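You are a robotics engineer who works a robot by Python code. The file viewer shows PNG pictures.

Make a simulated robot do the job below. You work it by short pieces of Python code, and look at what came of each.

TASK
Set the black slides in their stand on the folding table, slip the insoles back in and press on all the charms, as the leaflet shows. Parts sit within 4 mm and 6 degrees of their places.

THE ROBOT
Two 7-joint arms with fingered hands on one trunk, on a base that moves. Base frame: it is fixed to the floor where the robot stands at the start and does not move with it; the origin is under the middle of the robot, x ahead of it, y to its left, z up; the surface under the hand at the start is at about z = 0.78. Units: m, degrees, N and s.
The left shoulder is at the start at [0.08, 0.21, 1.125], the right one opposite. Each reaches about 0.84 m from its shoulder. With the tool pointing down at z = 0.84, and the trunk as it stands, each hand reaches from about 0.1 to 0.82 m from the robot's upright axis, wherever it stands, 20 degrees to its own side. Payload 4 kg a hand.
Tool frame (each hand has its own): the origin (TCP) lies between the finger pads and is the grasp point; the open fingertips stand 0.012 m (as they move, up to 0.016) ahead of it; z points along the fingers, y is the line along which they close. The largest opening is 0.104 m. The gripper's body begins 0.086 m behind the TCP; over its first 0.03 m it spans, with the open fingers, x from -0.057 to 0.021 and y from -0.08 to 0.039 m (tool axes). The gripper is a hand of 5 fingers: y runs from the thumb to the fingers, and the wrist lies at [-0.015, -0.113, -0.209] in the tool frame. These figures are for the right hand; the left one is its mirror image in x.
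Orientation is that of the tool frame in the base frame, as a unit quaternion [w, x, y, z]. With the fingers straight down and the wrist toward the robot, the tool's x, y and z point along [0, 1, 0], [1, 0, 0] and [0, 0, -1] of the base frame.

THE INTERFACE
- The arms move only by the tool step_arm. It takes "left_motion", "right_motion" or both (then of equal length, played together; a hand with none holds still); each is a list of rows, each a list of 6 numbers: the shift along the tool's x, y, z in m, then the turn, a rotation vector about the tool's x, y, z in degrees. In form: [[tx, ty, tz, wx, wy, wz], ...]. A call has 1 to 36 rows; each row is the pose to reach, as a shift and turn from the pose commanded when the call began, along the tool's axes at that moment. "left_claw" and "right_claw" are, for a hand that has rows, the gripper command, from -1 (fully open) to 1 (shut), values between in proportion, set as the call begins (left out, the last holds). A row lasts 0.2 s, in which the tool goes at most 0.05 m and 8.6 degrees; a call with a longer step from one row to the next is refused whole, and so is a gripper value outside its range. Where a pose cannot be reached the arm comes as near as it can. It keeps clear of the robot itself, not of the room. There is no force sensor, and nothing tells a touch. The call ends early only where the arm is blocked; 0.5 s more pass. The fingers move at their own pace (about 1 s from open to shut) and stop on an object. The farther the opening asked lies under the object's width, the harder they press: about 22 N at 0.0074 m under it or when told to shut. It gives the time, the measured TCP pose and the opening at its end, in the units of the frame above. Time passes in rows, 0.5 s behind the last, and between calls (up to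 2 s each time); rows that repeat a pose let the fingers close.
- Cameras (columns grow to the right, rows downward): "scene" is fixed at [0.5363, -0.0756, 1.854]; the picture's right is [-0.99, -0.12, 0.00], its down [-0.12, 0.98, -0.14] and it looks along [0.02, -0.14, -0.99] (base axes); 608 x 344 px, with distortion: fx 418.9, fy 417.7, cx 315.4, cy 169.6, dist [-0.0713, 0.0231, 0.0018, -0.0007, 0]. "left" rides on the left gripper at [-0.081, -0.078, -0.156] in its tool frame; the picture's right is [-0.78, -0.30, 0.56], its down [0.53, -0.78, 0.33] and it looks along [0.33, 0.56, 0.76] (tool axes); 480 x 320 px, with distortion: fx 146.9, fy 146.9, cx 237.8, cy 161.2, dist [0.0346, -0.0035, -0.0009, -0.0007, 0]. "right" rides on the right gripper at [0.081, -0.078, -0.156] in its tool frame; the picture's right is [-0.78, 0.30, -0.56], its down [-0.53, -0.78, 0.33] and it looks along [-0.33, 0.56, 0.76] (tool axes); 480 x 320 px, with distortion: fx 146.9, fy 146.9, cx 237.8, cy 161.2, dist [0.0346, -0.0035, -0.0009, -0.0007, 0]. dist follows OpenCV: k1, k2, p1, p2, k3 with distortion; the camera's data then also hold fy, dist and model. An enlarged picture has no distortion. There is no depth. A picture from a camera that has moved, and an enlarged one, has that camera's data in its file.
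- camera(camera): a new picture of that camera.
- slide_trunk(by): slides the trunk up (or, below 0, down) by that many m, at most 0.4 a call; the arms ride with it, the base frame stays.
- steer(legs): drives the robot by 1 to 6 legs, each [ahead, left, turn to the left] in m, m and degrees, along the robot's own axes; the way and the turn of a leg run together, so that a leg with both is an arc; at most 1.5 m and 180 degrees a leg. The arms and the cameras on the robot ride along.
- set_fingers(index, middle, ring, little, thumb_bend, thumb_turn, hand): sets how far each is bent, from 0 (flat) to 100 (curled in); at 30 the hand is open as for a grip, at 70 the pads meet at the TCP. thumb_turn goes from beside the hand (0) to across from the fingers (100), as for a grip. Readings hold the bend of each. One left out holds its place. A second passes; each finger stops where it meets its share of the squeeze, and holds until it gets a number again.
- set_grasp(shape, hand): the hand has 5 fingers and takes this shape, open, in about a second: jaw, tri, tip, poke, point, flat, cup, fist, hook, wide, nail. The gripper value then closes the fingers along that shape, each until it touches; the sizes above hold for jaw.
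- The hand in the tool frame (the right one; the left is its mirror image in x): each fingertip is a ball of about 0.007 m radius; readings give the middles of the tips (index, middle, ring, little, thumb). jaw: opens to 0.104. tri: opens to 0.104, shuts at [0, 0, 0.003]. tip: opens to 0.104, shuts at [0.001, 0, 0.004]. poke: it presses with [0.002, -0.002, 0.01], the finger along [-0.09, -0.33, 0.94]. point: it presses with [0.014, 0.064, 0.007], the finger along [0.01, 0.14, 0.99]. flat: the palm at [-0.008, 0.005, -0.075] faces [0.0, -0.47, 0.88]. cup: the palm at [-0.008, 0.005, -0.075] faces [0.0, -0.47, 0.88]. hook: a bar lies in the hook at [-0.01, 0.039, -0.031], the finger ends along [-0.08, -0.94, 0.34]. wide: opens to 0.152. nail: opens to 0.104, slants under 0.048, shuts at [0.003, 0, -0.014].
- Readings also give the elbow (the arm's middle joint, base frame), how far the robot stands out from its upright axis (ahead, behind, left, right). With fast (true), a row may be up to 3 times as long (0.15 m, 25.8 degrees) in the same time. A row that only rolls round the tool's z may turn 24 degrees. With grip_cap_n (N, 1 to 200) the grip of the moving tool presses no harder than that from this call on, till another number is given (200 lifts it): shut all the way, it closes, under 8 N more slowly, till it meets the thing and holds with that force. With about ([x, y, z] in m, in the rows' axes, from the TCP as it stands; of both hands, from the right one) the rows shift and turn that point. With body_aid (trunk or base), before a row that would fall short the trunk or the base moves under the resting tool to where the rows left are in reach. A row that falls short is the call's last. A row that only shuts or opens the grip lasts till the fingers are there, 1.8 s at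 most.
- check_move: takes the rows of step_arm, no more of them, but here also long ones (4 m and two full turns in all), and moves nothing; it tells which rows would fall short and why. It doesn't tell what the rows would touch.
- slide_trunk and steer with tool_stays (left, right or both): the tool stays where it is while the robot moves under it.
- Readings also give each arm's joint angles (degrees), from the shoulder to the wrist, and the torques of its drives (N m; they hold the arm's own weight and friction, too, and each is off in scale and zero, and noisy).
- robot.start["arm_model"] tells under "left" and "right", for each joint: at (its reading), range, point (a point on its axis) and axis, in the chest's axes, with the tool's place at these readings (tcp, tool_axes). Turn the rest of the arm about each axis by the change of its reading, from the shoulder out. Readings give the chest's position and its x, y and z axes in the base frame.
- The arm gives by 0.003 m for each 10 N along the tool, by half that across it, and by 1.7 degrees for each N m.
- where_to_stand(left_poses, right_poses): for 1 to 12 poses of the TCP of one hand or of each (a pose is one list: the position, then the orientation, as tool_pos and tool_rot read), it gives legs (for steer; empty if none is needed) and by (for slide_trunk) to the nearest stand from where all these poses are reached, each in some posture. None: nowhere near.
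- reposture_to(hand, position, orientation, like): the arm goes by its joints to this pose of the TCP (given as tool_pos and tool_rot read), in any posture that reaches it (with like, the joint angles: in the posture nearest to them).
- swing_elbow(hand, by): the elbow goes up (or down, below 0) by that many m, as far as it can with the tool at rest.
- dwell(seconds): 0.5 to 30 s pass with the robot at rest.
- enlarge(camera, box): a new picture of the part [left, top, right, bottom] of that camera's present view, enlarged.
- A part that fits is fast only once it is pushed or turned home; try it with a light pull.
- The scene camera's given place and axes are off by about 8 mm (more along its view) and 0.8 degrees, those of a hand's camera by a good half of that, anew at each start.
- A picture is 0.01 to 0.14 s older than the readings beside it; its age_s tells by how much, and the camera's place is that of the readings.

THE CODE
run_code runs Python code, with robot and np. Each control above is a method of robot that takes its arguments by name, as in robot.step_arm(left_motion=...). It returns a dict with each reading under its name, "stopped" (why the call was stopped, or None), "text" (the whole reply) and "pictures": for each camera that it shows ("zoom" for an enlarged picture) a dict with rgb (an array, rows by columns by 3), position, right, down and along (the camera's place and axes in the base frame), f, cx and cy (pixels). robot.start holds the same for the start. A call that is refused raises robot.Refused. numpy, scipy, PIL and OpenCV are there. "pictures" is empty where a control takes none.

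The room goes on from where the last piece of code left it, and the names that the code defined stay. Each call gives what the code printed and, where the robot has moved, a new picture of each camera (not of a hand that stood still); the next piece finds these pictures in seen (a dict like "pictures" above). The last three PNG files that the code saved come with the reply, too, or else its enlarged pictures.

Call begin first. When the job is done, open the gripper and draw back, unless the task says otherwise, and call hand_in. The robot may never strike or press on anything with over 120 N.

Request:
begin()

```text
The code runs in /workdir/runs/start0.
clock: 0.0
left_tool_pos: [0.5739, 0.0414, 1.0272]
left_tool_rot: [-0.002, 0.708, 0.707, 0.0]
left_opening: 0.1037
left_shape: jaw
left_bend: [30.0, 30.0, 30.0, 30.0, 30.0, 97.0]
left_fingertips: [[-0.0057, 0.0575, 0.0024], [0.0117, 0.0591, 0.0042], [0.0278, 0.0597, -0.0009], [0.0429, 0.057, -0.0187], [-0.0001, -0.0591, 0.0019]]
left_joint angles: [-19.8, 64.2, -3.5, 83.1, -10.8, -112.1, 15.0]
left_joint torques: [0.07, 12.9, 0.44, 2.69, -0.32, 0.76, -0.07]
left_elbow: [0.3266, 0.1226, 0.9769]
right_tool_pos: [0.4534, -0.3818, 1.0436]
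right_tool_rot: [-0.001, 0.707, 0.707, 0.0]
right_opening: 0.1033
right_shape: jaw
right_bend: [30.0, 30.0, 30.0, 30.0, 30.0, 97.0]
right_fingertips: [[0.0058, 0.0576, 0.003], [-0.0108, 0.0584, 0.0041], [-0.028, 0.0586, -0.0003], [-0.0431, 0.0568, -0.0187], [0.0, -0.0589, 0.0021]]
right_joint angles: [58.5, 65.3, -27.0, 103.2, 53.7, -115.4, 6.3]
right_joint torques: [-0.02, 11.94, 3.36, 1.22, -0.3, 0.85, -0.07]
right_elbow: [0.2111, -0.4409, 0.9827]
trunk travel left (down, up): [-0.5, 0.34]
robot x, y, heading: [-0.0005, 0.0013, -0.0]
stands out: [0.649, 0.27, 0.291, 0.509]
chest position: [0.0024, -0.0016, 1.1247]
chest axes: [[1.0, 0.0, -0.0028], [0.0, 1.0, 0.0013], [0.0028, -0.0013, 1.0]]
at 0 s; pictures: scene, right, left
```

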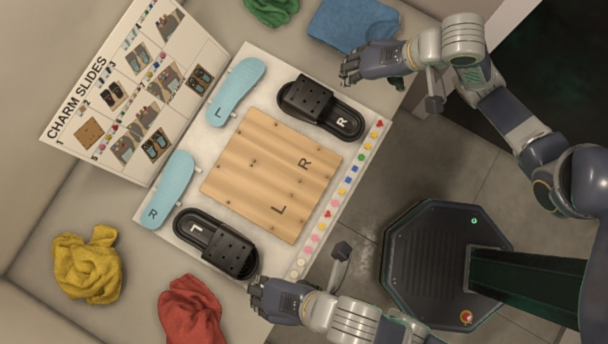

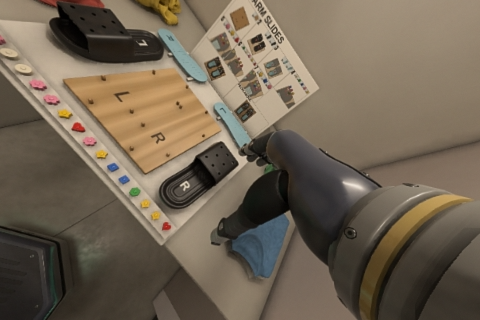

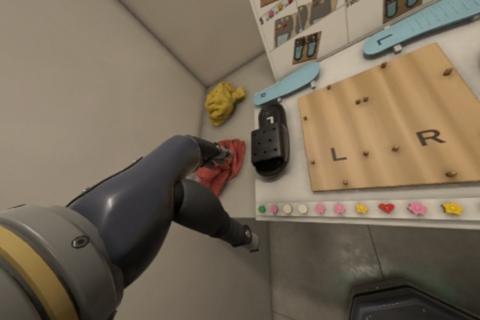

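```python
print(robot.start.keys())
for k,v in robot.start.items():
    if k!='pictures': print(k, v)
for k,p in robot.start['pictures'].items():
    print(k, {a:(b if a!='rgb' else b.shape) for a,b in p.items()})
from PIL import Image
r=robot.enlarge(camera='scene', box=[30,0,240,195])
print({a:(b if a!='rgb' else b.shape) for a,b in r['pictures']['zoom'].items()})
```

```text
dict_keys(['stopped', 'text', 'clock', 'left_tool_pos', 'left_tool_rot', 'left_opening', 'left_shape', 'left_bend', 'left_fingertips', 'left_joint angles', 'left_joint torques', 'left_elbow', 'right_tool_pos', 'right_tool_rot', 'right_opening', 'right_shape', 'right_bend', 'right_fingertips', 'right_joint angles', 'right_joint torques', 'right_elbow', 'trunk travel left (down, up)', 'robot x, y, heading', 'stands out', 'chest position', 'chest axes', 'pictures', 'arm_model'])
stopped None
text clock: 0.0
left_tool_pos: [0.5739, 0.0414, 1.0272]
left_tool_rot: [-0.002, 0.708, 0.707, 0.0]
left_opening: 0.1037
left_shape: jaw
left_bend: [30.0, 30.0, 30.0, 30.0, 30.0, 97.0]
left_fingertips: [[-0.0057, 0.0575, 0.0024], [0.0117, 0.0591, 0.0042], [0.0278, 0.0597, -0.0009], [0.0429, 0.057, -0.0187], [-0.0001, -0.0591, 0.0019]]
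left_joint angles: [-19.8, 64.2, -3.5, 83.1, -10.8, -112.1, 15.0]
left_joint torques: [0.07, 12.9, 0.44, 2.69, -0.32, 0.76, -0.07]
left_elbow: [0.3266, 0.1226, 0.9769]
right_tool_pos: [0.4534, -0.3818, 1.0436]
right_tool_rot: [-0.001, 0.707, 0.707, 0.0]
right_opening: 0.1033
right_shape: jaw
right_bend: [30.0, 30.0, 30.0, 30.0, 30.0, 97.0]
right_fingertips: [[0.0058, 0.0576, 0.003], [-0.0108, 0.0584, 0.0041], [-0.028, 0.0586, -0.0003], [-0.0431, 0.0568, -0.0187], [0.0, -0.0589, 0.0021]]
right_joint angles: [58.5, 65.3, -27.0, 103.2, 53.7, -115.4, 6.3]
right_joint torques: [-0.02, 11.94, 3.36, 1.22, -0.3, 0.85, -0.07]
right_elbow: [0.2111, -0.4409, 0.9827]
trunk travel left (down, up): [-0.5, 0.34]
robot x, y, heading: [-0.0005, 0.0013, -0.0]
stands out: [0.649, 0.27, 0.291, 0.509]
chest position: [0.0024, -0.0016, 1.1247]
chest axes: [[1.0, 0.0, -0.0028], [0.0, 1.0, 0.0013], [0.0028, -0.0013, 1.0]]
clock 0.0
left_tool_pos [0.5739, 0.0414, 1.0272]
left_tool_rot [-0.002, 0.708, 0.707, 0.0]
left_opening 0.1037
left_shape jaw
left_bend [30.0, 30.0, 30.0, 30.0, 30.0, 97.0]
left_fingertips [[-0.0057, 0.0575, 0.0024], [0.0117, 0.0591, 0.0042], [0.0278, 0.0597, -0.0009], [0.0429, 0.057, -0.0187], [-0.0001, -0.0591, 0.0019]]
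left_joint angles [-19.8, 64.2, -3.5, 83.1, -10.8, -112.1, 15.0]
left_joint torques [0.07, 12.9, 0.44, 2.69, -0.32, 0.76, -0.07]
left_elbow [0.3266, 0.1226, 0.9769]
right_tool_pos [0.4534, -0.3818, 1.0436]
right_tool_rot [-0.001, 0.707, 0.707, 0.0]
right_opening 0.1033
right_shape jaw
right_bend [30.0, 30.0, 30.0, 30.0, 30.0, 97.0]
right_fingertips [[0.0058, 0.0576, 0.003], [-0.0108, 0.0584, 0.0041], [-0.028, 0.0586, -0.0003], [-0.0431, 0.0568, -0.0187], [0.0, -0.0589, 0.0021]]
right_joint angles [58.5, 65.3, -27.0, 103.2, 53.7, -115.4, 6.3]
right_joint torques [-0.02, 11.94, 3.36, 1.22, -0.3, 0.85, -0.07]
right_elbow [0.2111, -0.4409, 0.9827]
trunk travel left (down, up) [-0.5, 0.34]
robot x, y, heading [-0.0005, 0.0013, -0.0]
stands out [0.649, 0.27, 0.291, 0.509]
chest position [0.0024, -0.0016, 1.1247]
chest axes [[1.0, 0.0, -0.0028], [0.0, 1.0, 0.0013], [0.0028, -0.0013, 1.0]]
arm_model {'left': {'at': [-19.75, 64.17, -3.54, 83.1, -10.83, -112.06, 15.04], 'range': [[-107.0, 107.0], [-66.0, 124.0], [-147.0, 147.0], [2.0, 147.0], [-164.0, 164.0], [-115.0, 115.0], [-172.0, 172.0]], 'point': [[0.0767, 0.2116, 0.07], [0.0769, 0.2115, 0.0], [0.1533, 0.1841, -0.0389], [0.3237, 0.1241, -0.1478], [0.3543, 0.1067, -0.0563], [0.4533, 0.058, 0.1153], [0.4957, 0.0579, 0.0596]], 'axis': [[-0.0028, 0.0013, 1.0], [-0.338, -0.9412, 0.0003], [-0.8483, 0.3048, 0.4329], [-0.3625, -0.9304, -0.0553], [-0.4851, 0.239, -0.8412], [-0.2064, -0.966, -0.1554], [-0.6053, 0.0013, 0.796]], 'slides': [False, False, False, False, False, False, False], 'tcp': [0.5677, 0.0427, -0.0934], 'tool_axes': [[-0.0001, 1.0, -0.0017], [1.0, 0.0001, 0.0044], [0.0044, -0.0017, -1.0]]}, 'right': {'at': [58.53, 65.32, -26.96, 103.22, 53.69, -115.41, 6.31], 'range': [[-107.0, 107.0], [-66.0, 124.0], [-147.0, 147.0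], [2.0, 147.0], [-164.0, 164.0], [-115.0, 115.0], [-172.0, 172.0]], 'point': [[0.0767, -0.2084, 0.0706], [0.0769, -0.2085, 0.0006], [0.1197, -0.2783, -0.0368], [0.208, -0.4396, -0.1402], [0.2397, -0.4145, -0.0509], [0.3325, -0.3942, 0.1297], [0.3749, -0.3942, 0.0739]], 'axis': [[0.0028, -0.0013, -1.0], [-0.8529, -0.5221, -0.0017], [0.4755, -0.7755, -0.4153], [-0.6625, -0.6263, 0.411], [0.4547, 0.0998, 0.885], [0.0874, -0.9939, 0.0671], [0.6054, -0.0005, -0.7959]], 'slides': [False, False, False, False, False, False, False], 'tcp': [0.4469, -0.3793, -0.0791], 'tool_axes': [[0.0001, 1.0, -0.0005], [1.0, -0.0001, 0.0045], [0.0045, -0.0005, -1.0]]}}
scene {'position': array([ 0.5363, -0.0756,  1.854 ]), 'right': array([-0.9927, -0.121 ,  0.    ]), 'down': array([-0.1197,  0.9825, -0.143 ]), 'along': array([ 0.0173, -0.142 , -0.9897]), 'f': 418.9, 'cx': 315.4, 'cy': 169.6, 'fy': 417.7, 'dist': array([-0.0713,  0.0231,  0.0018, -0.0007,  0.    ]), 'model': 'radial', 'age_s': 0.049, 'rgb': (344, 608, 3)}
right {'position': array([ 0.3754, -0.2984,  1.1976]), 'right': array([ 0.2967, -0.7773,  0.5547]), 'down': array([-0.7776, -0.5338, -0.3321]), 'along': array([ 0.5543, -0.3328, -0.7629]), 'f': 146.9, 'cx': 237.8, 'cy': 161.2, 'fy': 146.9, 'dist': array([ 0.0346, -0.0035, -0.0009, -0.0007,  0.    ]), 'model': 'radial', 'age_s': 0.054, 'rgb': (320, 480, 3)}
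left {'position': array([ 0.4968, -0.0406,  1.1851]), 'right': array([-0.2953, -0.7764, -0.5568]), 'down': array([-0.7776,  0.5339, -0.3323]), 'along': array([ 0.5553,  0.3348, -0.7613]), 'f': 146.9, 'cx': 237.8, 'cy': 161.2, 'fy': 146.9, 'dist': array([ 0.0346, -0.0035, -0.0009, -0.0007,  0.    ]), 'model': 'radial', 'age_s': 0.036, 'rgb': (320, 480, 3)}
{'position': array([ 0.5363, -0.0756,  1.854 ]), 'right': array([-0.9927, -0.121 ,  0.    ]), 'down': array([-0.1197,  0.9825, -0.143 ]), 'along': array([ 0.0173, -0.142 , -0.9897]), 'f': 712.1, 'cx': 560.4, 'cy': 301.6, 'age_s': 0.049, 'rgb': (346, 608, 3)}
at 0 s; pictures: 002_zoom.png
```

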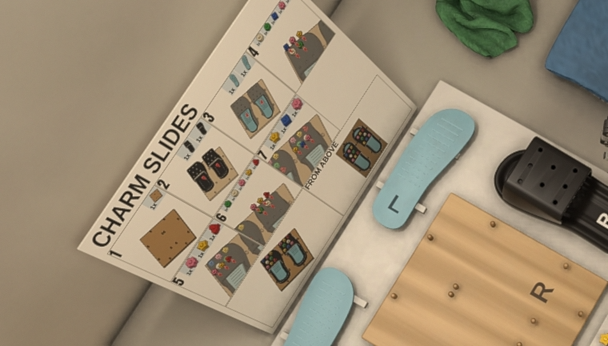

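```python
import os
print(os.listdir('.'))
def zoom(cam, box, name=None):
    r=robot.enlarge(camera=cam, box=box)
    p=r['pictures']['zoom']
    if name: Image.fromarray(p['rgb']).save(name)
    return p
z1=zoom('scene',[130,0,235,60])
z2=zoom('scene',[110,50,215,110])
z3=zoom('scene',[80,110,185,170])
```

```text
['now.json', '.link', '.new', '.mark', '.shown', 'printed.txt', 'pics']
at 0 s; pictures: 003_zoom.png, 004_zoom.png, 005_zoom.png
```

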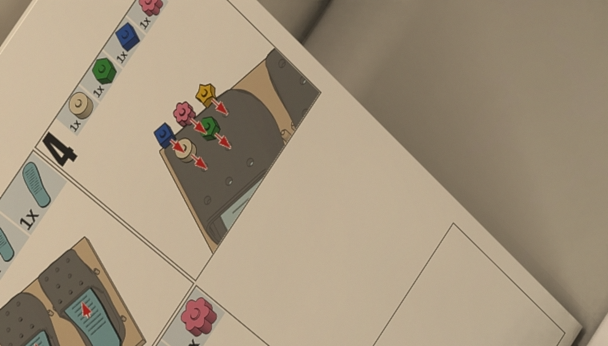

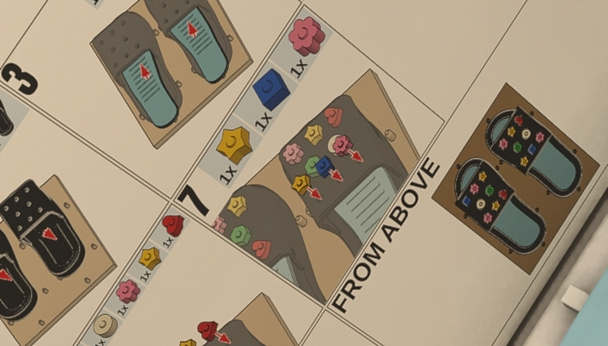

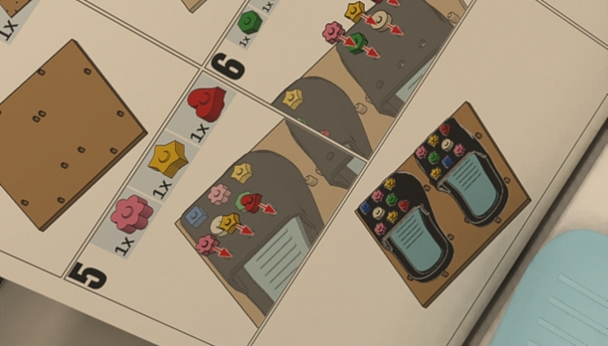

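```python
import cv2
from scipy.spatial.transform import Rotation as Rot
np.set_printoptions(precision=4, suppress=True, linewidth=150)
def camR(p): 
    return np.array([p['right'],p['down'],p['along']],float)
def proj(p, X):
    X=np.asarray(X,float); sh=X.shape[:-1]; X=X.reshape(-1,3)
    c=(X-np.array(p['position']))@camR(p).T
    x=c[:,0]/c[:,2]; y=c[:,1]/c[:,2]
    if 'dist' in p:
        k1,k2,p1,p2,k3=p['dist']; r2=x*x+y*y
        rad=1+k1*r2+k2*r2**2+k3*r2**3
        x,y=x*rad+2*p1*x*y+p2*(r2+2*x*x), y*rad+p1*(r2+2*y*y)+2*p2*x*y
    u=p['f']*x+p['cx']; v=p.get('fy',p['f'])*y+p['cy']
    u[c[:,2]<=0]=-1e4
    return np.stack([u,v],-1).reshape(sh+(2,))
def ray(p,u,v):
    x=(u-p['cx'])/p['f']; y=(v-p['cy'])/p.get('fy',p['f'])
    if 'dist' in p:
        k1,k2,p1,p2,k3=p['dist']; x0,y0=x,y
        for _ in range(30):
            r2=x*x+y*y; rad=1+k1*r2+k2*r2**2+k3*r2**3
            x,y=(x0-2*p1*x*y-p2*(r2+2*x*x))/rad,(y0-p1*(r2+2*y*y)-2*p2*x*y)/rad
    d=np.array([x,y,1.])@camR(p)
    return np.array(p['position'],float), d/np.linalg.norm(d)
def onz(p,u,v,z):
    o,d=ray(p,u,v); return o+d*(z-o[2])/d[2]
def tri(obs):
    A=np.zeros((3,3));b=np.zeros(3);rs=[]
    for p,u,v in obs:
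        o,d=ray(p,u,v);M=np.eye(3)-np.outer(d,d);A+=M;b+=M@o;rs.append((o,M))
    X=np.linalg.solve(A,b)
    return X,[float(np.linalg.norm(M@(X-o))) for o,M in rs]
def rect(ps, O, ex, ey, W,H,res):
    # image col along ex, row along ey, from origin O
    if isinstance(ps,dict): ps=[ps]
    uu,vv=np.meshgrid(np.arange(W),np.arange(H))
    X=np.array(O)+uu[...,None]*res*np.array(ex)+vv[...,None]*res*np.array(ey)
    out=np.zeros((H,W,3),np.uint8)
    for p in ps:
        uv=proj(p,X).astype(np.float32)
        h,w=p['rgb'].shape[:2]
        m=(uv[...,0]>=1)&(uv[...,0]<=w-2)&(uv[...,1]>=1)&(uv[...,1]<=h-2)
        im=cv2.remap(np.ascontiguousarray(p['rgb']),uv[...,0],uv[...,1],cv2.INTER_CUBIC)
        out[m]=im[m]
    return out
def save(im,name): Image.fromarray(im).save(name)
S0=robot.start['pictures']['scene']; R0=robot.start['pictures']['right']; L0=robot.start['pictures']['left']
tiles=[]
for y0 in range(0,200,50):
    for x0 in (35,130):
        tiles.append(zoom('scene',[x0,y0,x0+101,y0+57]))
print(tiles[0]['f'])
for uv in [(147,187),(232,57),(40,139),(245,42),(133,220),(392,122),(300,290)]:
    print(uv,onz(S0,*uv,0.78))
save(cv2.resize(S0['rgb'],None,fx=2,fy=2,interpolation=cv2.INTER_CUBIC),'a.png')
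save(cv2.resize(R0['rgb'],None,fx=2.5,fy=2.5,interpolation=cv2.INTER_CUBIC),'b.png')
save(cv2.resize(L0['rgb'],None,fx=2.5,fy=2.5,interpolation=cv2.INTER_CUBIC),'c.png')
```

```text
2330.3
(147, 187) [ 0.9845 -0.1315  0.78  ]
(232, 57) [ 0.8177 -0.5106  0.78  ]
(40, 139) [ 1.3012 -0.2238  0.78  ]
(245, 42) [ 0.7891 -0.558   0.78  ]
(133, 220) [ 1.006  -0.0425  0.78  ]
(392, 122) [ 0.3694 -0.3809  0.78  ]
(300, 290) [0.5564 0.0774 0.78  ]
at 0 s; pictures: a.png, b.png, c.png
```

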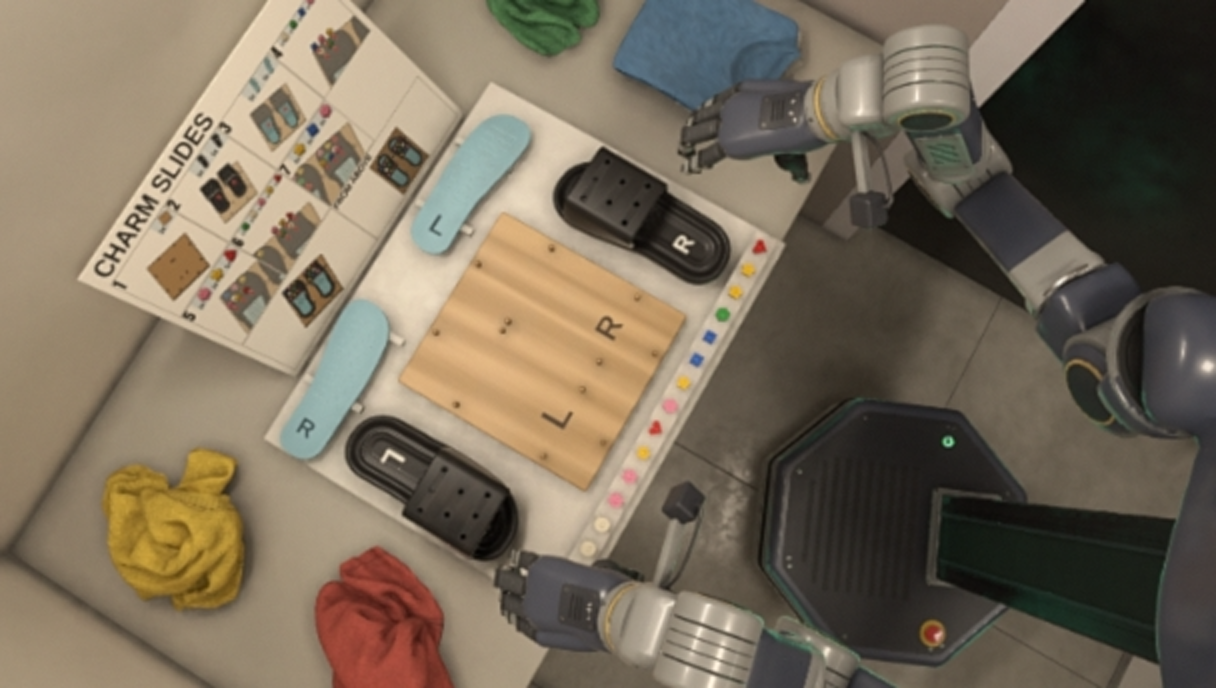

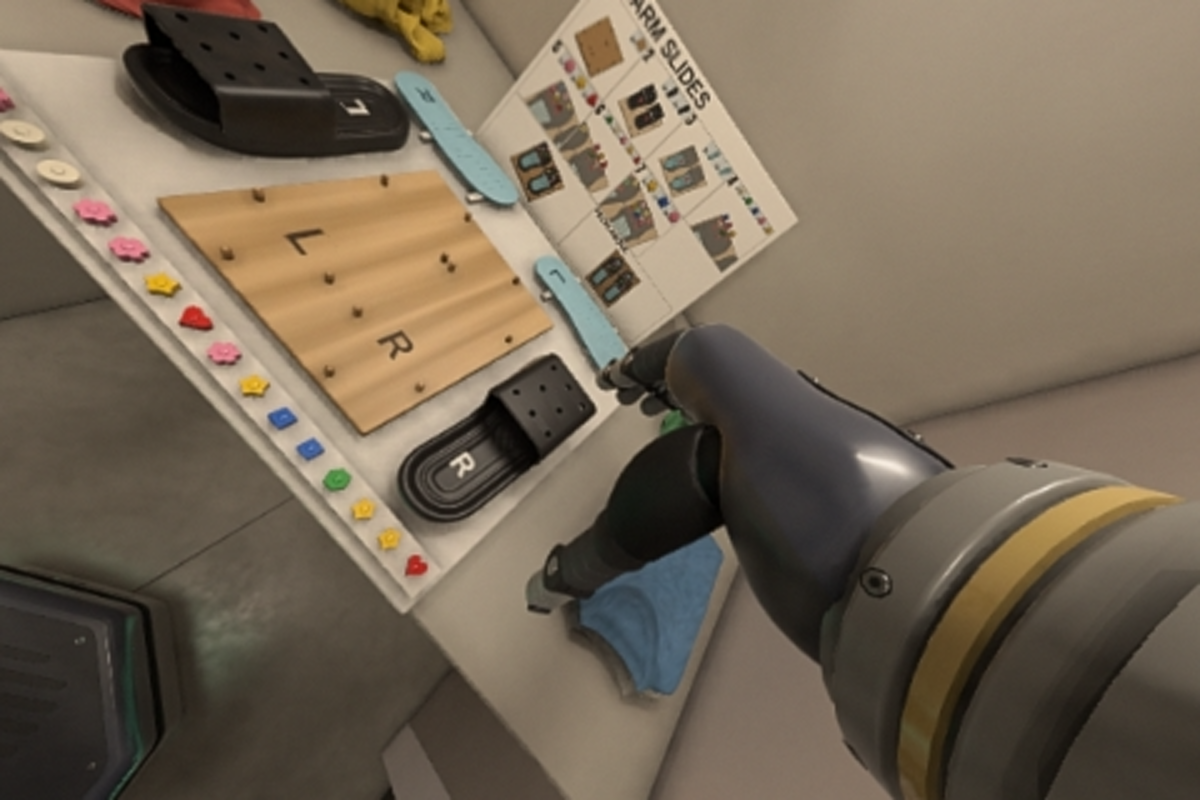

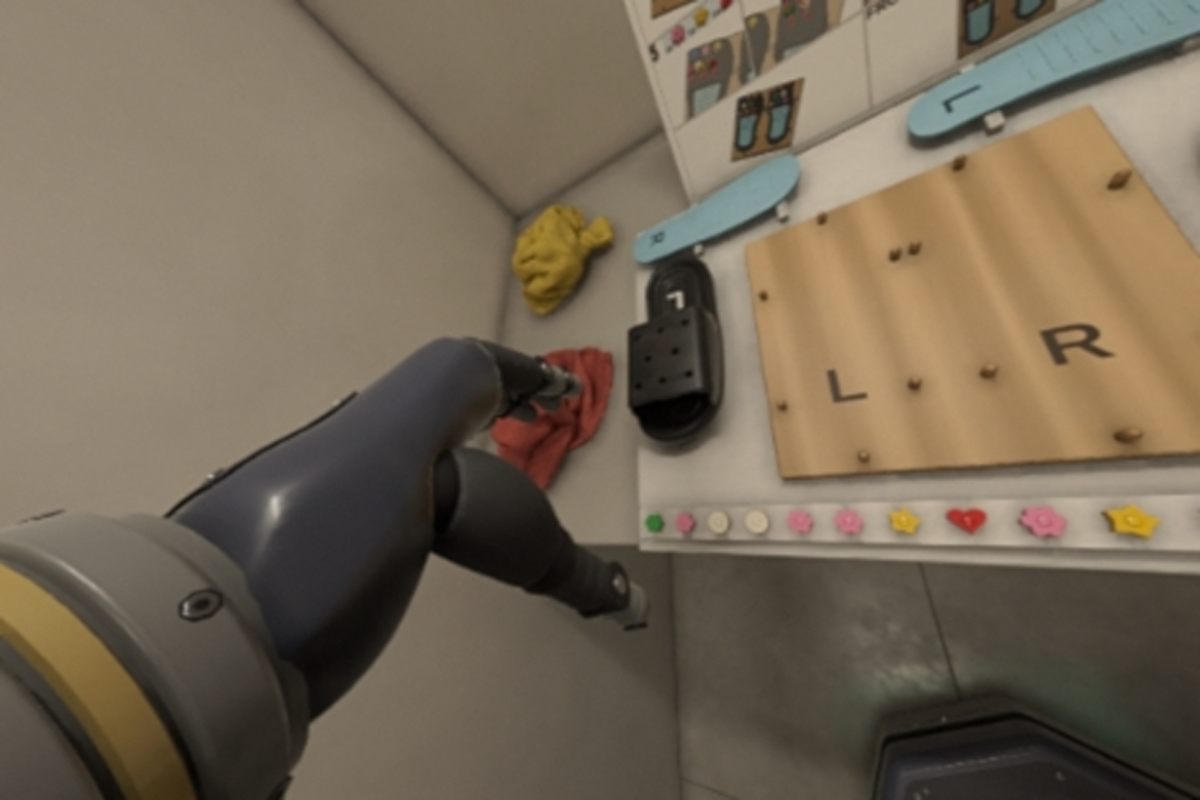

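```python
def s2(u,v): return ((u+0.5)/2-0.5,(v+0.5)/2-0.5)
def s25(u,v): return ((u+0.5)/2.5-0.5,(v+0.5)/2.5-0.5)
print('stand near L',tri([(S0,*s2(586,489)),(R0,*s25(159,199)),(L0,*s25(783,478))]))
print('stand far L',tri([(S0,*s2(400,379)),(R0,*s25(440,171)),(L0,*s25(746,246))]))
print('stand far R',tri([(S0,*s2(502,214)),(R0,*s25(553,326)),(L0,*s25(1091,106))]))
print('stand near R',tri([(S0,*s2(685,316)),(R0,*s25(362,433))]))
print('heart',tri([(S0,*s2(656,428)),(R0,*s25(196,318)),(L0,*s25(966,520))]))
print('leaf BL',tri([(S0,*s2(293,375)),(R0,*s25(477,135)),(L0,*s25(693,205))]))
print('leaf BR',tri([(S0,*s2(463,110)),(R0,*s25(682,315))]))
print('5',tri([(S0,*s2(189,318)),(R0,*s25(556,48)),(L0,*s25(654,52))]))
print('4',tri([(S0,*s2(276,52)),(R0,*s25(733,181))]))
```

```text
stand near L (array([ 0.5846, -0.0278,  0.7989]), [0.006700064253076089, 0.0029187312223883178, 0.004111278429221485])
stand far L (array([ 0.8404, -0.1371,  0.8007]), [0.004185882112177705, 0.0026608687858899922, 0.004192416840803607])
stand far R (array([ 0.7387, -0.3705,  0.8018]), [0.003057952112107904, 0.004974462276829694, 0.003643292612658474])
stand near R (array([ 0.4871, -0.2625,  0.7967]), [0.00480323673177997, 0.004803236731779911])
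heart (array([ 0.5064, -0.1143,  0.8039]), [0.006384762093643986, 0.002688346723701548, 0.0037822061039228016])
leaf BL (array([ 0.9839, -0.1263,  0.7834]), [0.0041474585669991695, 0.004666494600573679, 0.0028241647013844185])
leaf BR (array([ 0.7821, -0.4765,  0.918 ]), [0.01561734043812545, 0.015617340438125502])
5 (array([ 1.0523, -0.1686,  0.9333]), [0.003788856596235415, 0.009882755397054915, 0.00796052008767553])
4 (array([ 0.9772, -0.4637,  1.0068]), [0.004465280652961742, 0.004465280652962003])
at 0 s; pictures: none, as the robot has not moved
```

```python
ang=np.radians(-23.5)
ea=np.array([np.cos(ang),np.sin(ang),0]); el=np.array([-np.sin(ang),np.cos(ang),0]); ez=np.array([0,0,1.])
BL=onz(S0,*s2(293,375),0.783); BR=onz(S0,*s2(463,110),0.783)
ex=(BR-BL)/np.linalg.norm(BR-BL); print(BL,BR,np.degrees(np.arctan2(ex[1],ex[0]))+90)
o,d=ray(S0,*s2(79,278)); t=((BL-o)@ex)/(d@ex); TL=o+t*d; print(TL)
ey=(BL-TL); Hh=np.linalg.norm(ey); ey/=Hh; Ww=np.linalg.norm(BR-BL); print(Ww,Hh)
res=0.0003
leaf=rect([S0]+tiles,TL,ex,ey,int(Ww/res),int(Hh/res),res)
save(leaf,'a.png'); print(leaf.shape)
```

```text
[ 0.9851 -0.1304  0.783 ] [ 0.82   -0.5156  0.783 ] -23.203426148342615
[ 1.122  -0.1891  1.034 ]
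0.41902434617254003 0.29189232032827034
(972, 1396, 3)
at 0 s; pictures: a.png
```

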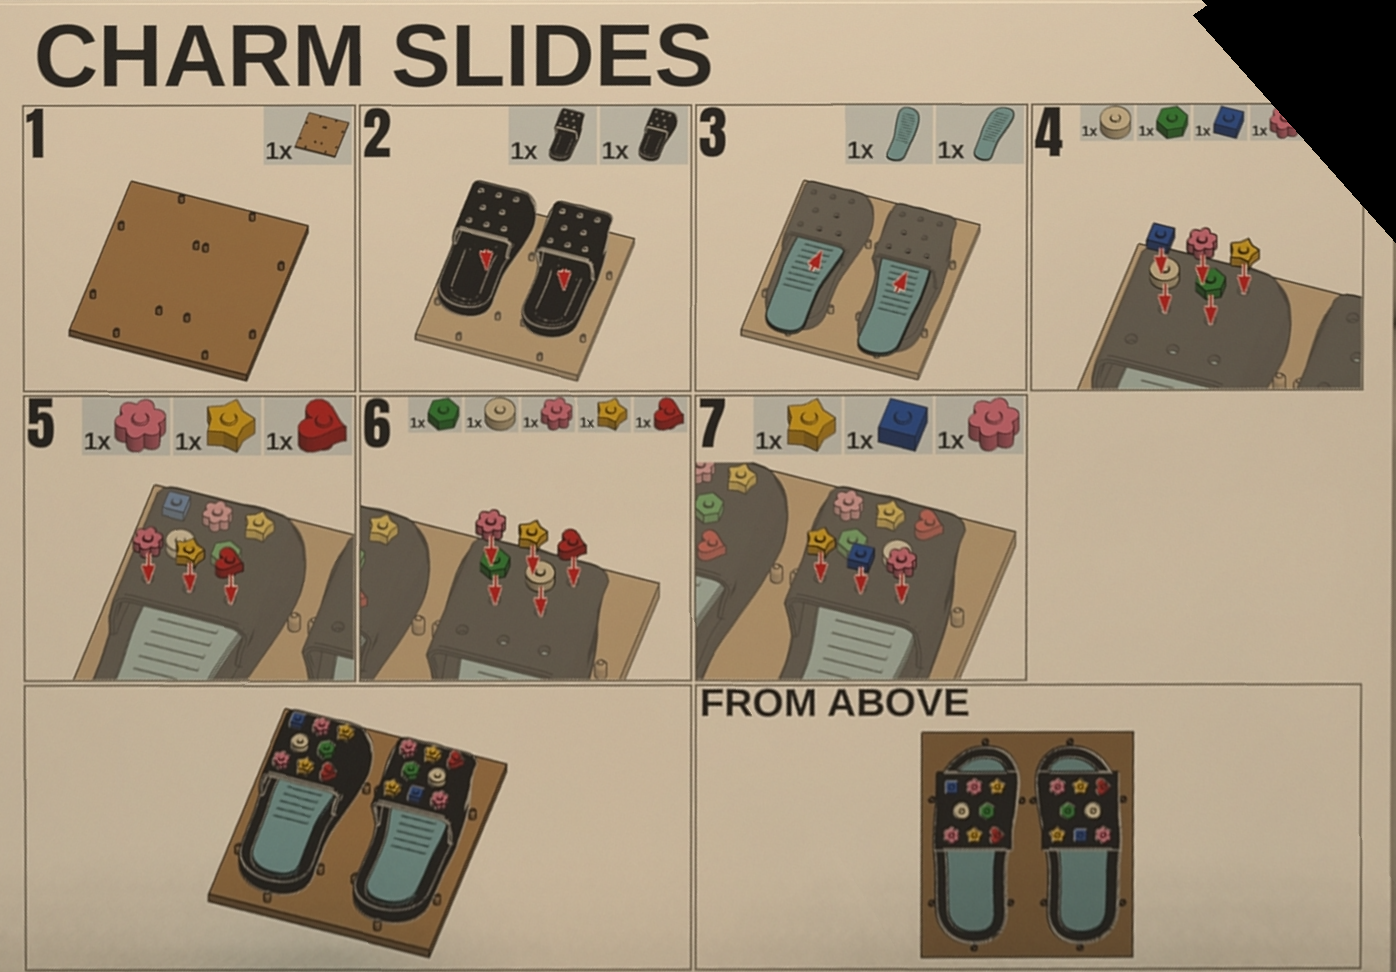

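```python
def leafpart(x0,y0,x1,y1,k=4,ps=None):
    return rect(ps or ([S0]+tiles),TL+ex*x0*res+ey*y0*res,ex,ey,int((x1-x0)*k),int((y1-y0)*k),res/k)
save(leafpart(900,720,1150,965,4),'a.png')
save(leafpart(190,695,520,965,4),'b.png')
save(leafpart(360,100,1030,390,2),'c.png')
```

```text
at 0 s; pictures: a.png, b.png, c.png
```

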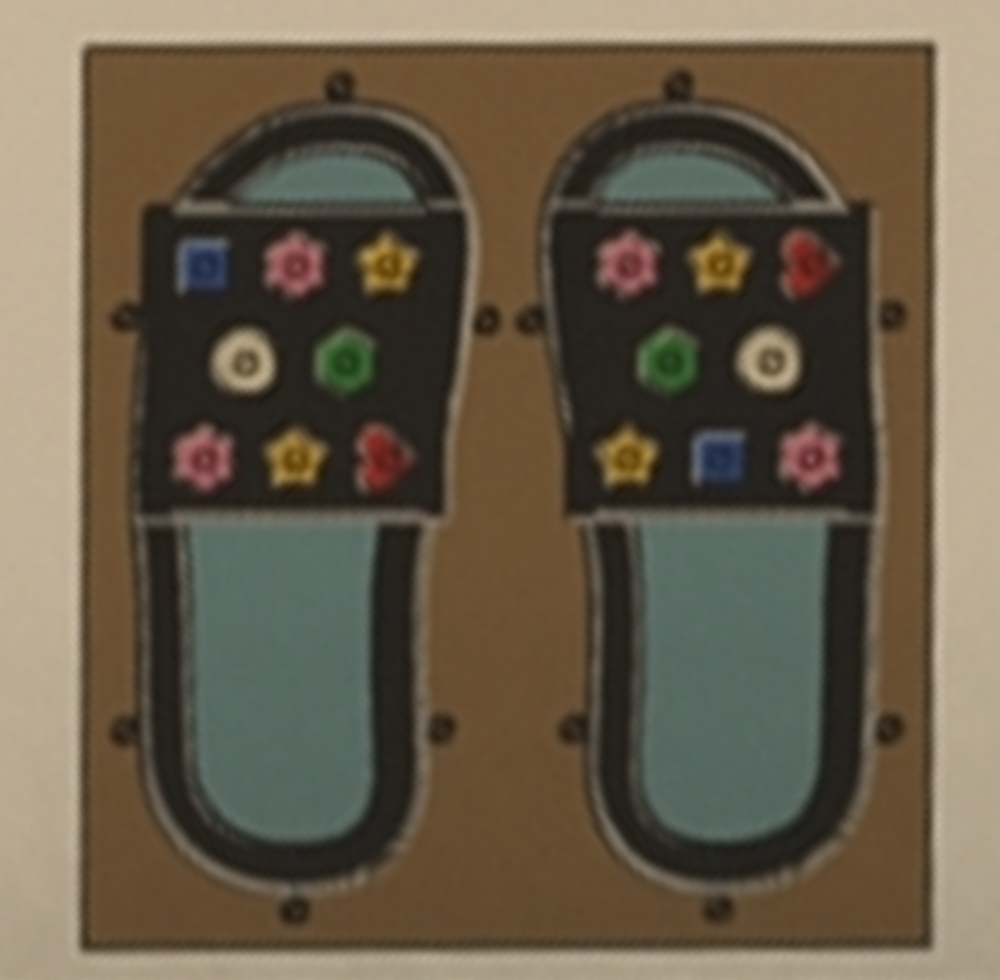

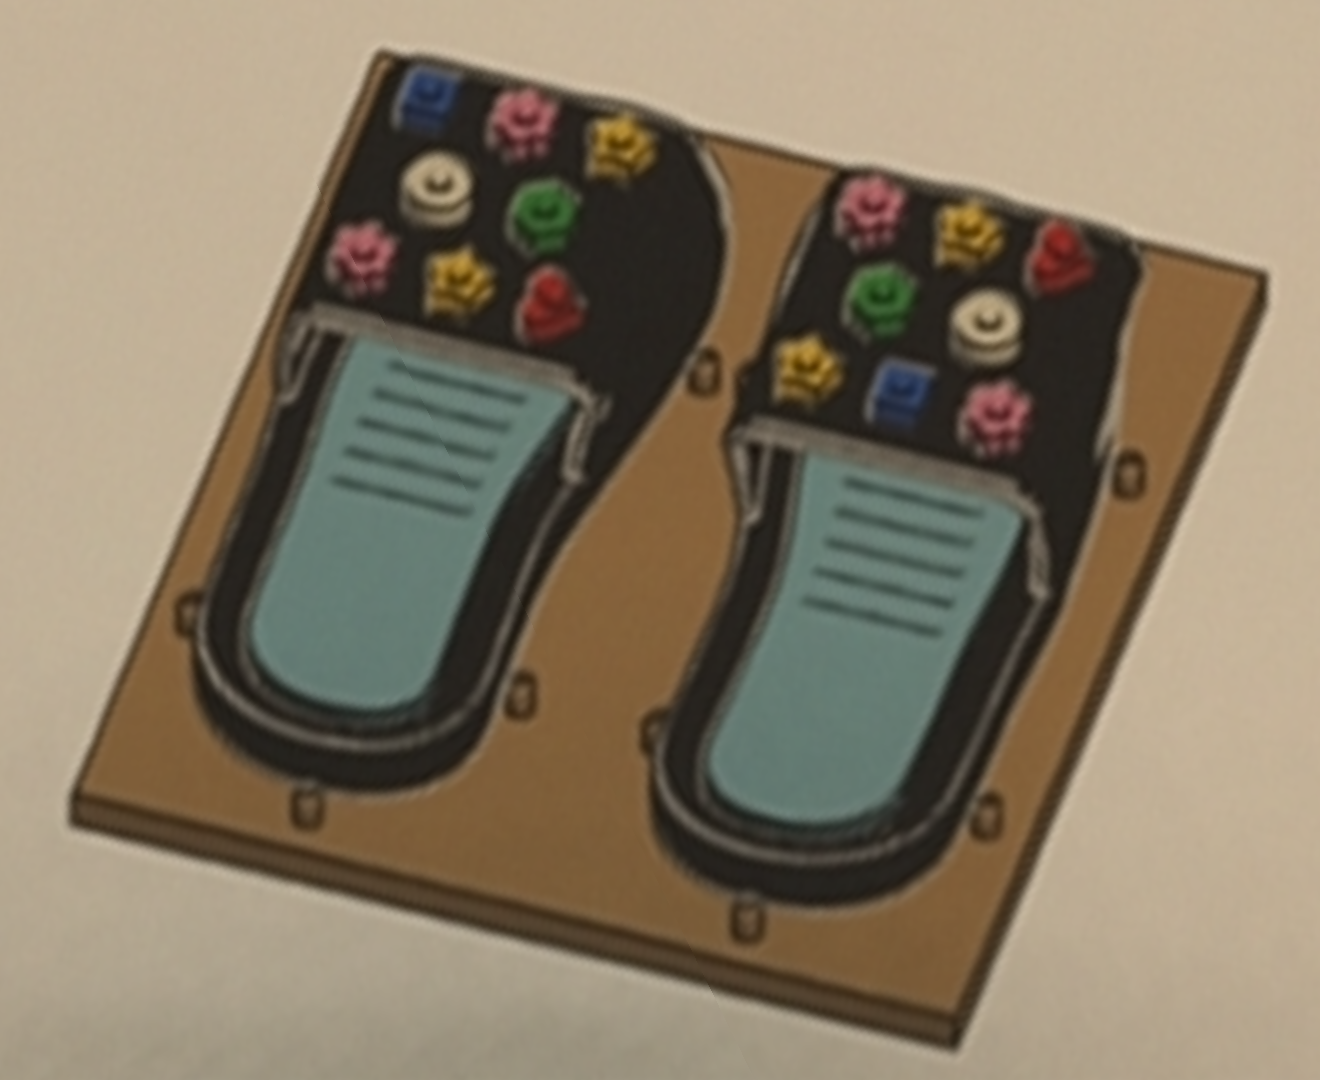

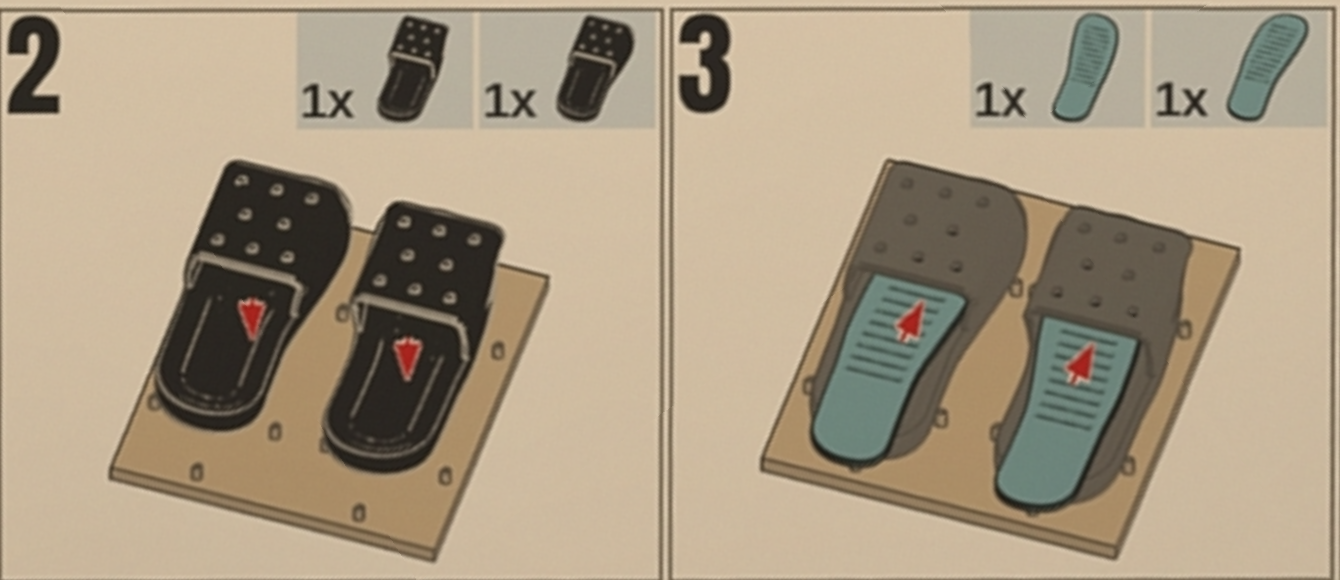

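```python
def scene_tiles(x0,y0,x1,y1,w=101,h=57,ov=6):
    out=[]
    ys=list(range(y0,max(y0+1,y1-ov),h-ov)); xs=list(range(x0,max(x0+1,x1-ov),w-ov))
    for y in ys:
        for x in xs:
            y=min(y,344-h); x=min(x,608-w)
            out.append(zoom('scene',[x,y,x+w,y+h]))
    return out
T0=scene_tiles(125,35,400,310)
print(len(T0))
# table frame: a (ahead), l (left)
def AL(a,l,z): return ea*a+el*l+ez*z
def toAL(X): X=np.asarray(X); return np.array([X@ea,X@el,X[2]])
def top(ps,a0,a1,l0,l1,z,res=0.0005,grid=0.02):
    im=rect(ps,AL(a1,l1,z),-el,-ea,int(round((l1-l0)/res)),int(round((a1-a0)/res)),res)
    if grid:
        for a in np.arange(np.ceil(a0/grid),np.floor(a1/grid)+1)*grid:
            y=int(round((a1-a)/res)); cv2.line(im,(0,y),(8,y),(255,0,0),1); cv2.putText(im,'%.0f'%(a*1000),(10,y+4),0,0.38,(255,0,0),1,cv2.LINE_AA)
        for l in np.arange(np.ceil(l0/grid),np.floor(l1/grid)+1)*grid:
            x=int(round((l1-l)/res)); cv2.line(im,(x,0),(x,8),(255,0,0),1); cv2.putText(im,'%.0f'%(l*1000),(x-12,20),0,0.38,(255,0,0),1,cv2.LINE_AA)
    return im
print(toAL([0.5846,-0.0278,0.8]),toAL([0.7387,-0.3705,0.8]))
save(top([S0]+T0,0.46,1.0,-0.25,0.40,0.80),'a.png')
```

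```text
18
[0.5472 0.2076 0.8   ] [ 0.8252 -0.0452  0.8   ]
at 0 s; pictures: a.png
```

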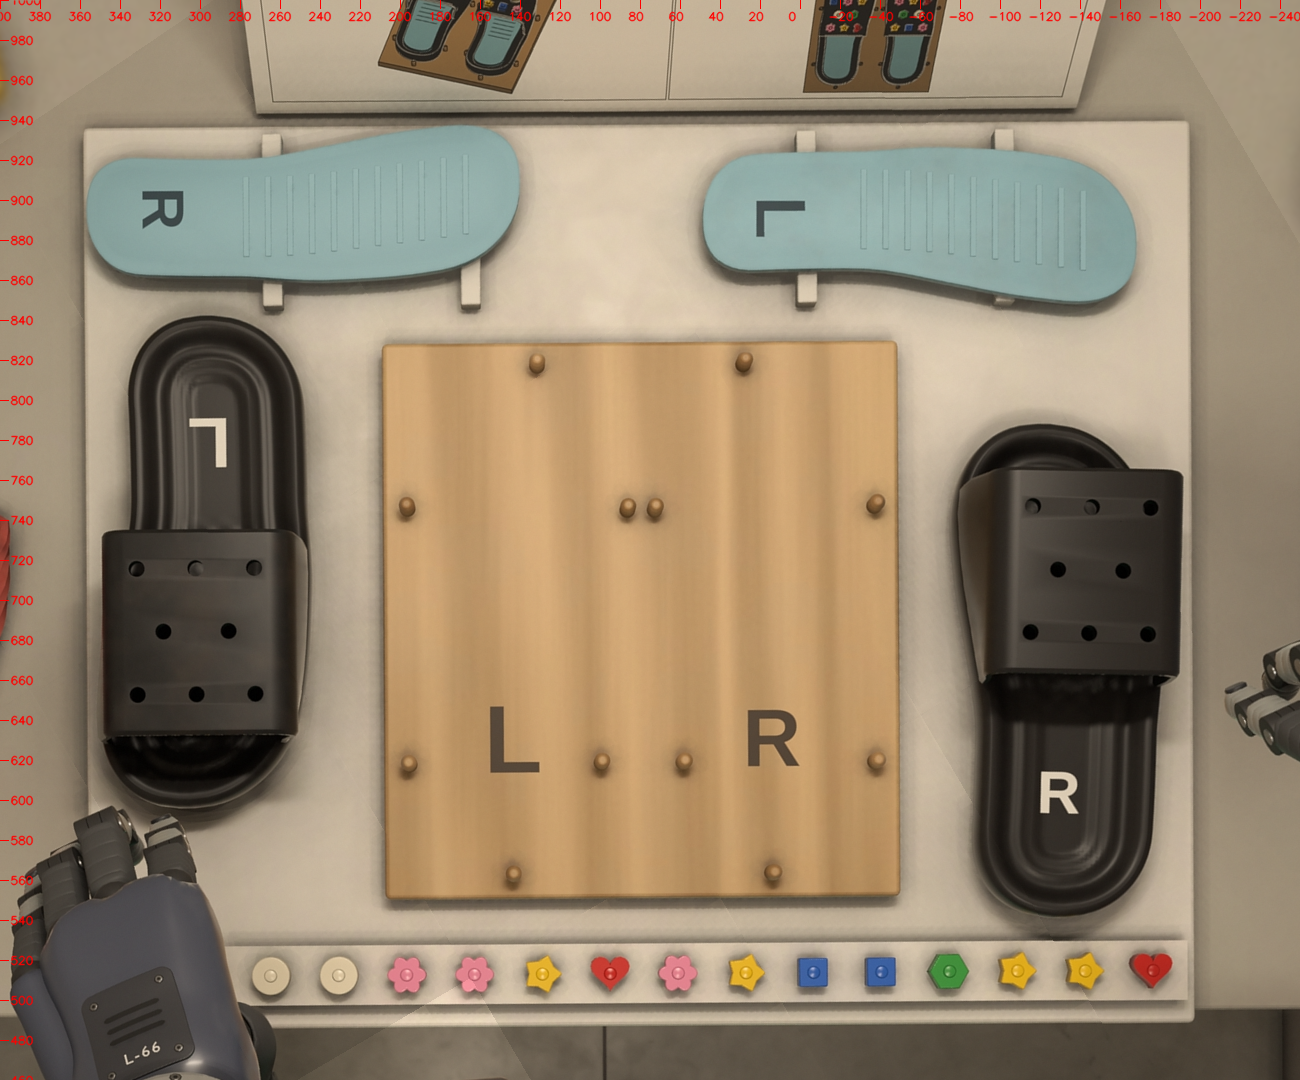

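```python
import time
AM=robot.start['arm_model']
def fk(hand,q,full=False):
    m=AM[hand]; R=np.eye(3); t=np.zeros(3); pts=[];axs=[]
    for i in range(7):
        p=np.array(m['point'][i]); a=np.array(m['axis'][i]); a=a/np.linalg.norm(a)
        pts.append(R@p+t); axs.append(R@a)
        Ri=Rot.from_rotvec(a*np.radians(q[i]-m['at'][i])).as_matrix()
        t=t+R@(p-Ri@p); R=R@Ri
    P=R@np.array(m['tcp'])+t; T=R@np.array(m['tool_axes']).T
    return (P,T,np.array(pts),np.array(axs)) if full else (P,T)
def ik(hand,P,T,q0,iters=80):
    rg=np.array(AM[hand]['range']); q=np.array(q0,float); mid=rg.mean(1); half=(rg[:,1]-rg[:,0])/2
    for it in range(iters):
        p,t,pts,axs=fk(hand,q,True)
        e=np.r_[P-p,0.3*Rot.from_matrix(T@t.T).as_rotvec()]
        J=np.vstack([np.cross(axs,p-pts).T,0.3*axs.T])
        Ji=J.T@np.linalg.inv(J@J.T+1e-4*np.eye(6))
        g=-((q-mid)/half)**7*0.15 if it<iters-15 else np.zeros(7)
        dq=Ji@e+(np.eye(7)-Ji@J)@g
        dq*=min(1,0.3/(np.abs(dq).max()+1e-9))
        q=np.clip(q+np.degrees(dq),rg[:,0],rg[:,1])
    p,t,pts,axs=fk(hand,q,True)
    err=np.linalg.norm(np.r_[P-p,0.3*Rot.from_matrix(T@t.T).as_rotvec()])
    return q,err,(half-np.abs(q-mid)).min(),pts
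def Rz(d): return Rot.from_euler('z',d,degrees=True).as_matrix()
D0=np.array([[0,1,0],[1,0,0],[0,0,-1.]]).T
# robot facing the table, chest frame: try yaw ranges
for hand,sg in (('right',-1),('left',1)):
  if hand=='left': continue
  for (x,y,z) in [(0.35,-0.25,-0.33),(0.35,0,-0.33),(0.35,0.2,-0.33),(0.5,-0.25,-0.3),(0.5,0,-0.3),(0.5,0.2,-0.3),(0.68,-0.2,-0.33),(0.68,0,-0.33)]:
    s=''
    for yaw in (-135,-90,-45,0,45,90,135,180):
        q=AM[hand]['at']
        for yy in np.linspace(0,yaw,4):
            q,err,mg,pts=ik(hand,np.array([x,y,z]),Rz(yy)@D0,q,40)
        s+=' %4d:%s'%(yaw,'%3.0f'%mg if err<0.002 else ' --')
    print((x,y,z),s)
```

```text
(0.35, -0.25, -0.33)  -135: --  -90: 10  -45: 18    0: 15   45:  7   90: 18  135: 20  180: 16
(0.35, 0, -0.33)  -135: 12  -90: 13  -45: --    0: 15   45: 27   90: 34  135: 29  180: 18
(0.35, 0.2, -0.33)  -135: --  -90: --  -45:  1    0: 14   45: 40   90: 56  135: 39  180: 13
(0.5, -0.25, -0.3)  -135:  8  -90: --  -45: 10    0: 31   45: 36   90: 26  135: 11  180:  3
(0.5, 0, -0.3)  -135: --  -90: --  -45:  0    0: 24   45: 46   90: 41  135: 21  180:  1
(0.5, 0.2, -0.3)  -135: --  -90: --  -45: 13    0: 29   45: 50   90: 44  135: --  180: --
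(0.68, -0.2, -0.33)  -135: --  -90: --  -45: 33    0: 51   45: 37   90: --  135: --  180: --
(0.68, 0, -0.33)  -135: --  -90: --  -45:  7    0: 42   45: 33   90: --  135: --  180: --
at 0 s; pictures: none, as the robot has not moved
```

```python
zA=zoom('scene',[380,0,608,130]); zB=zoom('right',[80,200,300,320])
save(top([S0],-0.3,1.4,-0.8,0.9,0.78,res=0.0016,grid=0.1),'a.png')
save((255*(zA['rgb']/255.)**0.6).astype(np.uint8),'b.png'); save(zB['rgb'],'c.png')
```

```text
at 0 s; pictures: a.png, b.png, c.png
```

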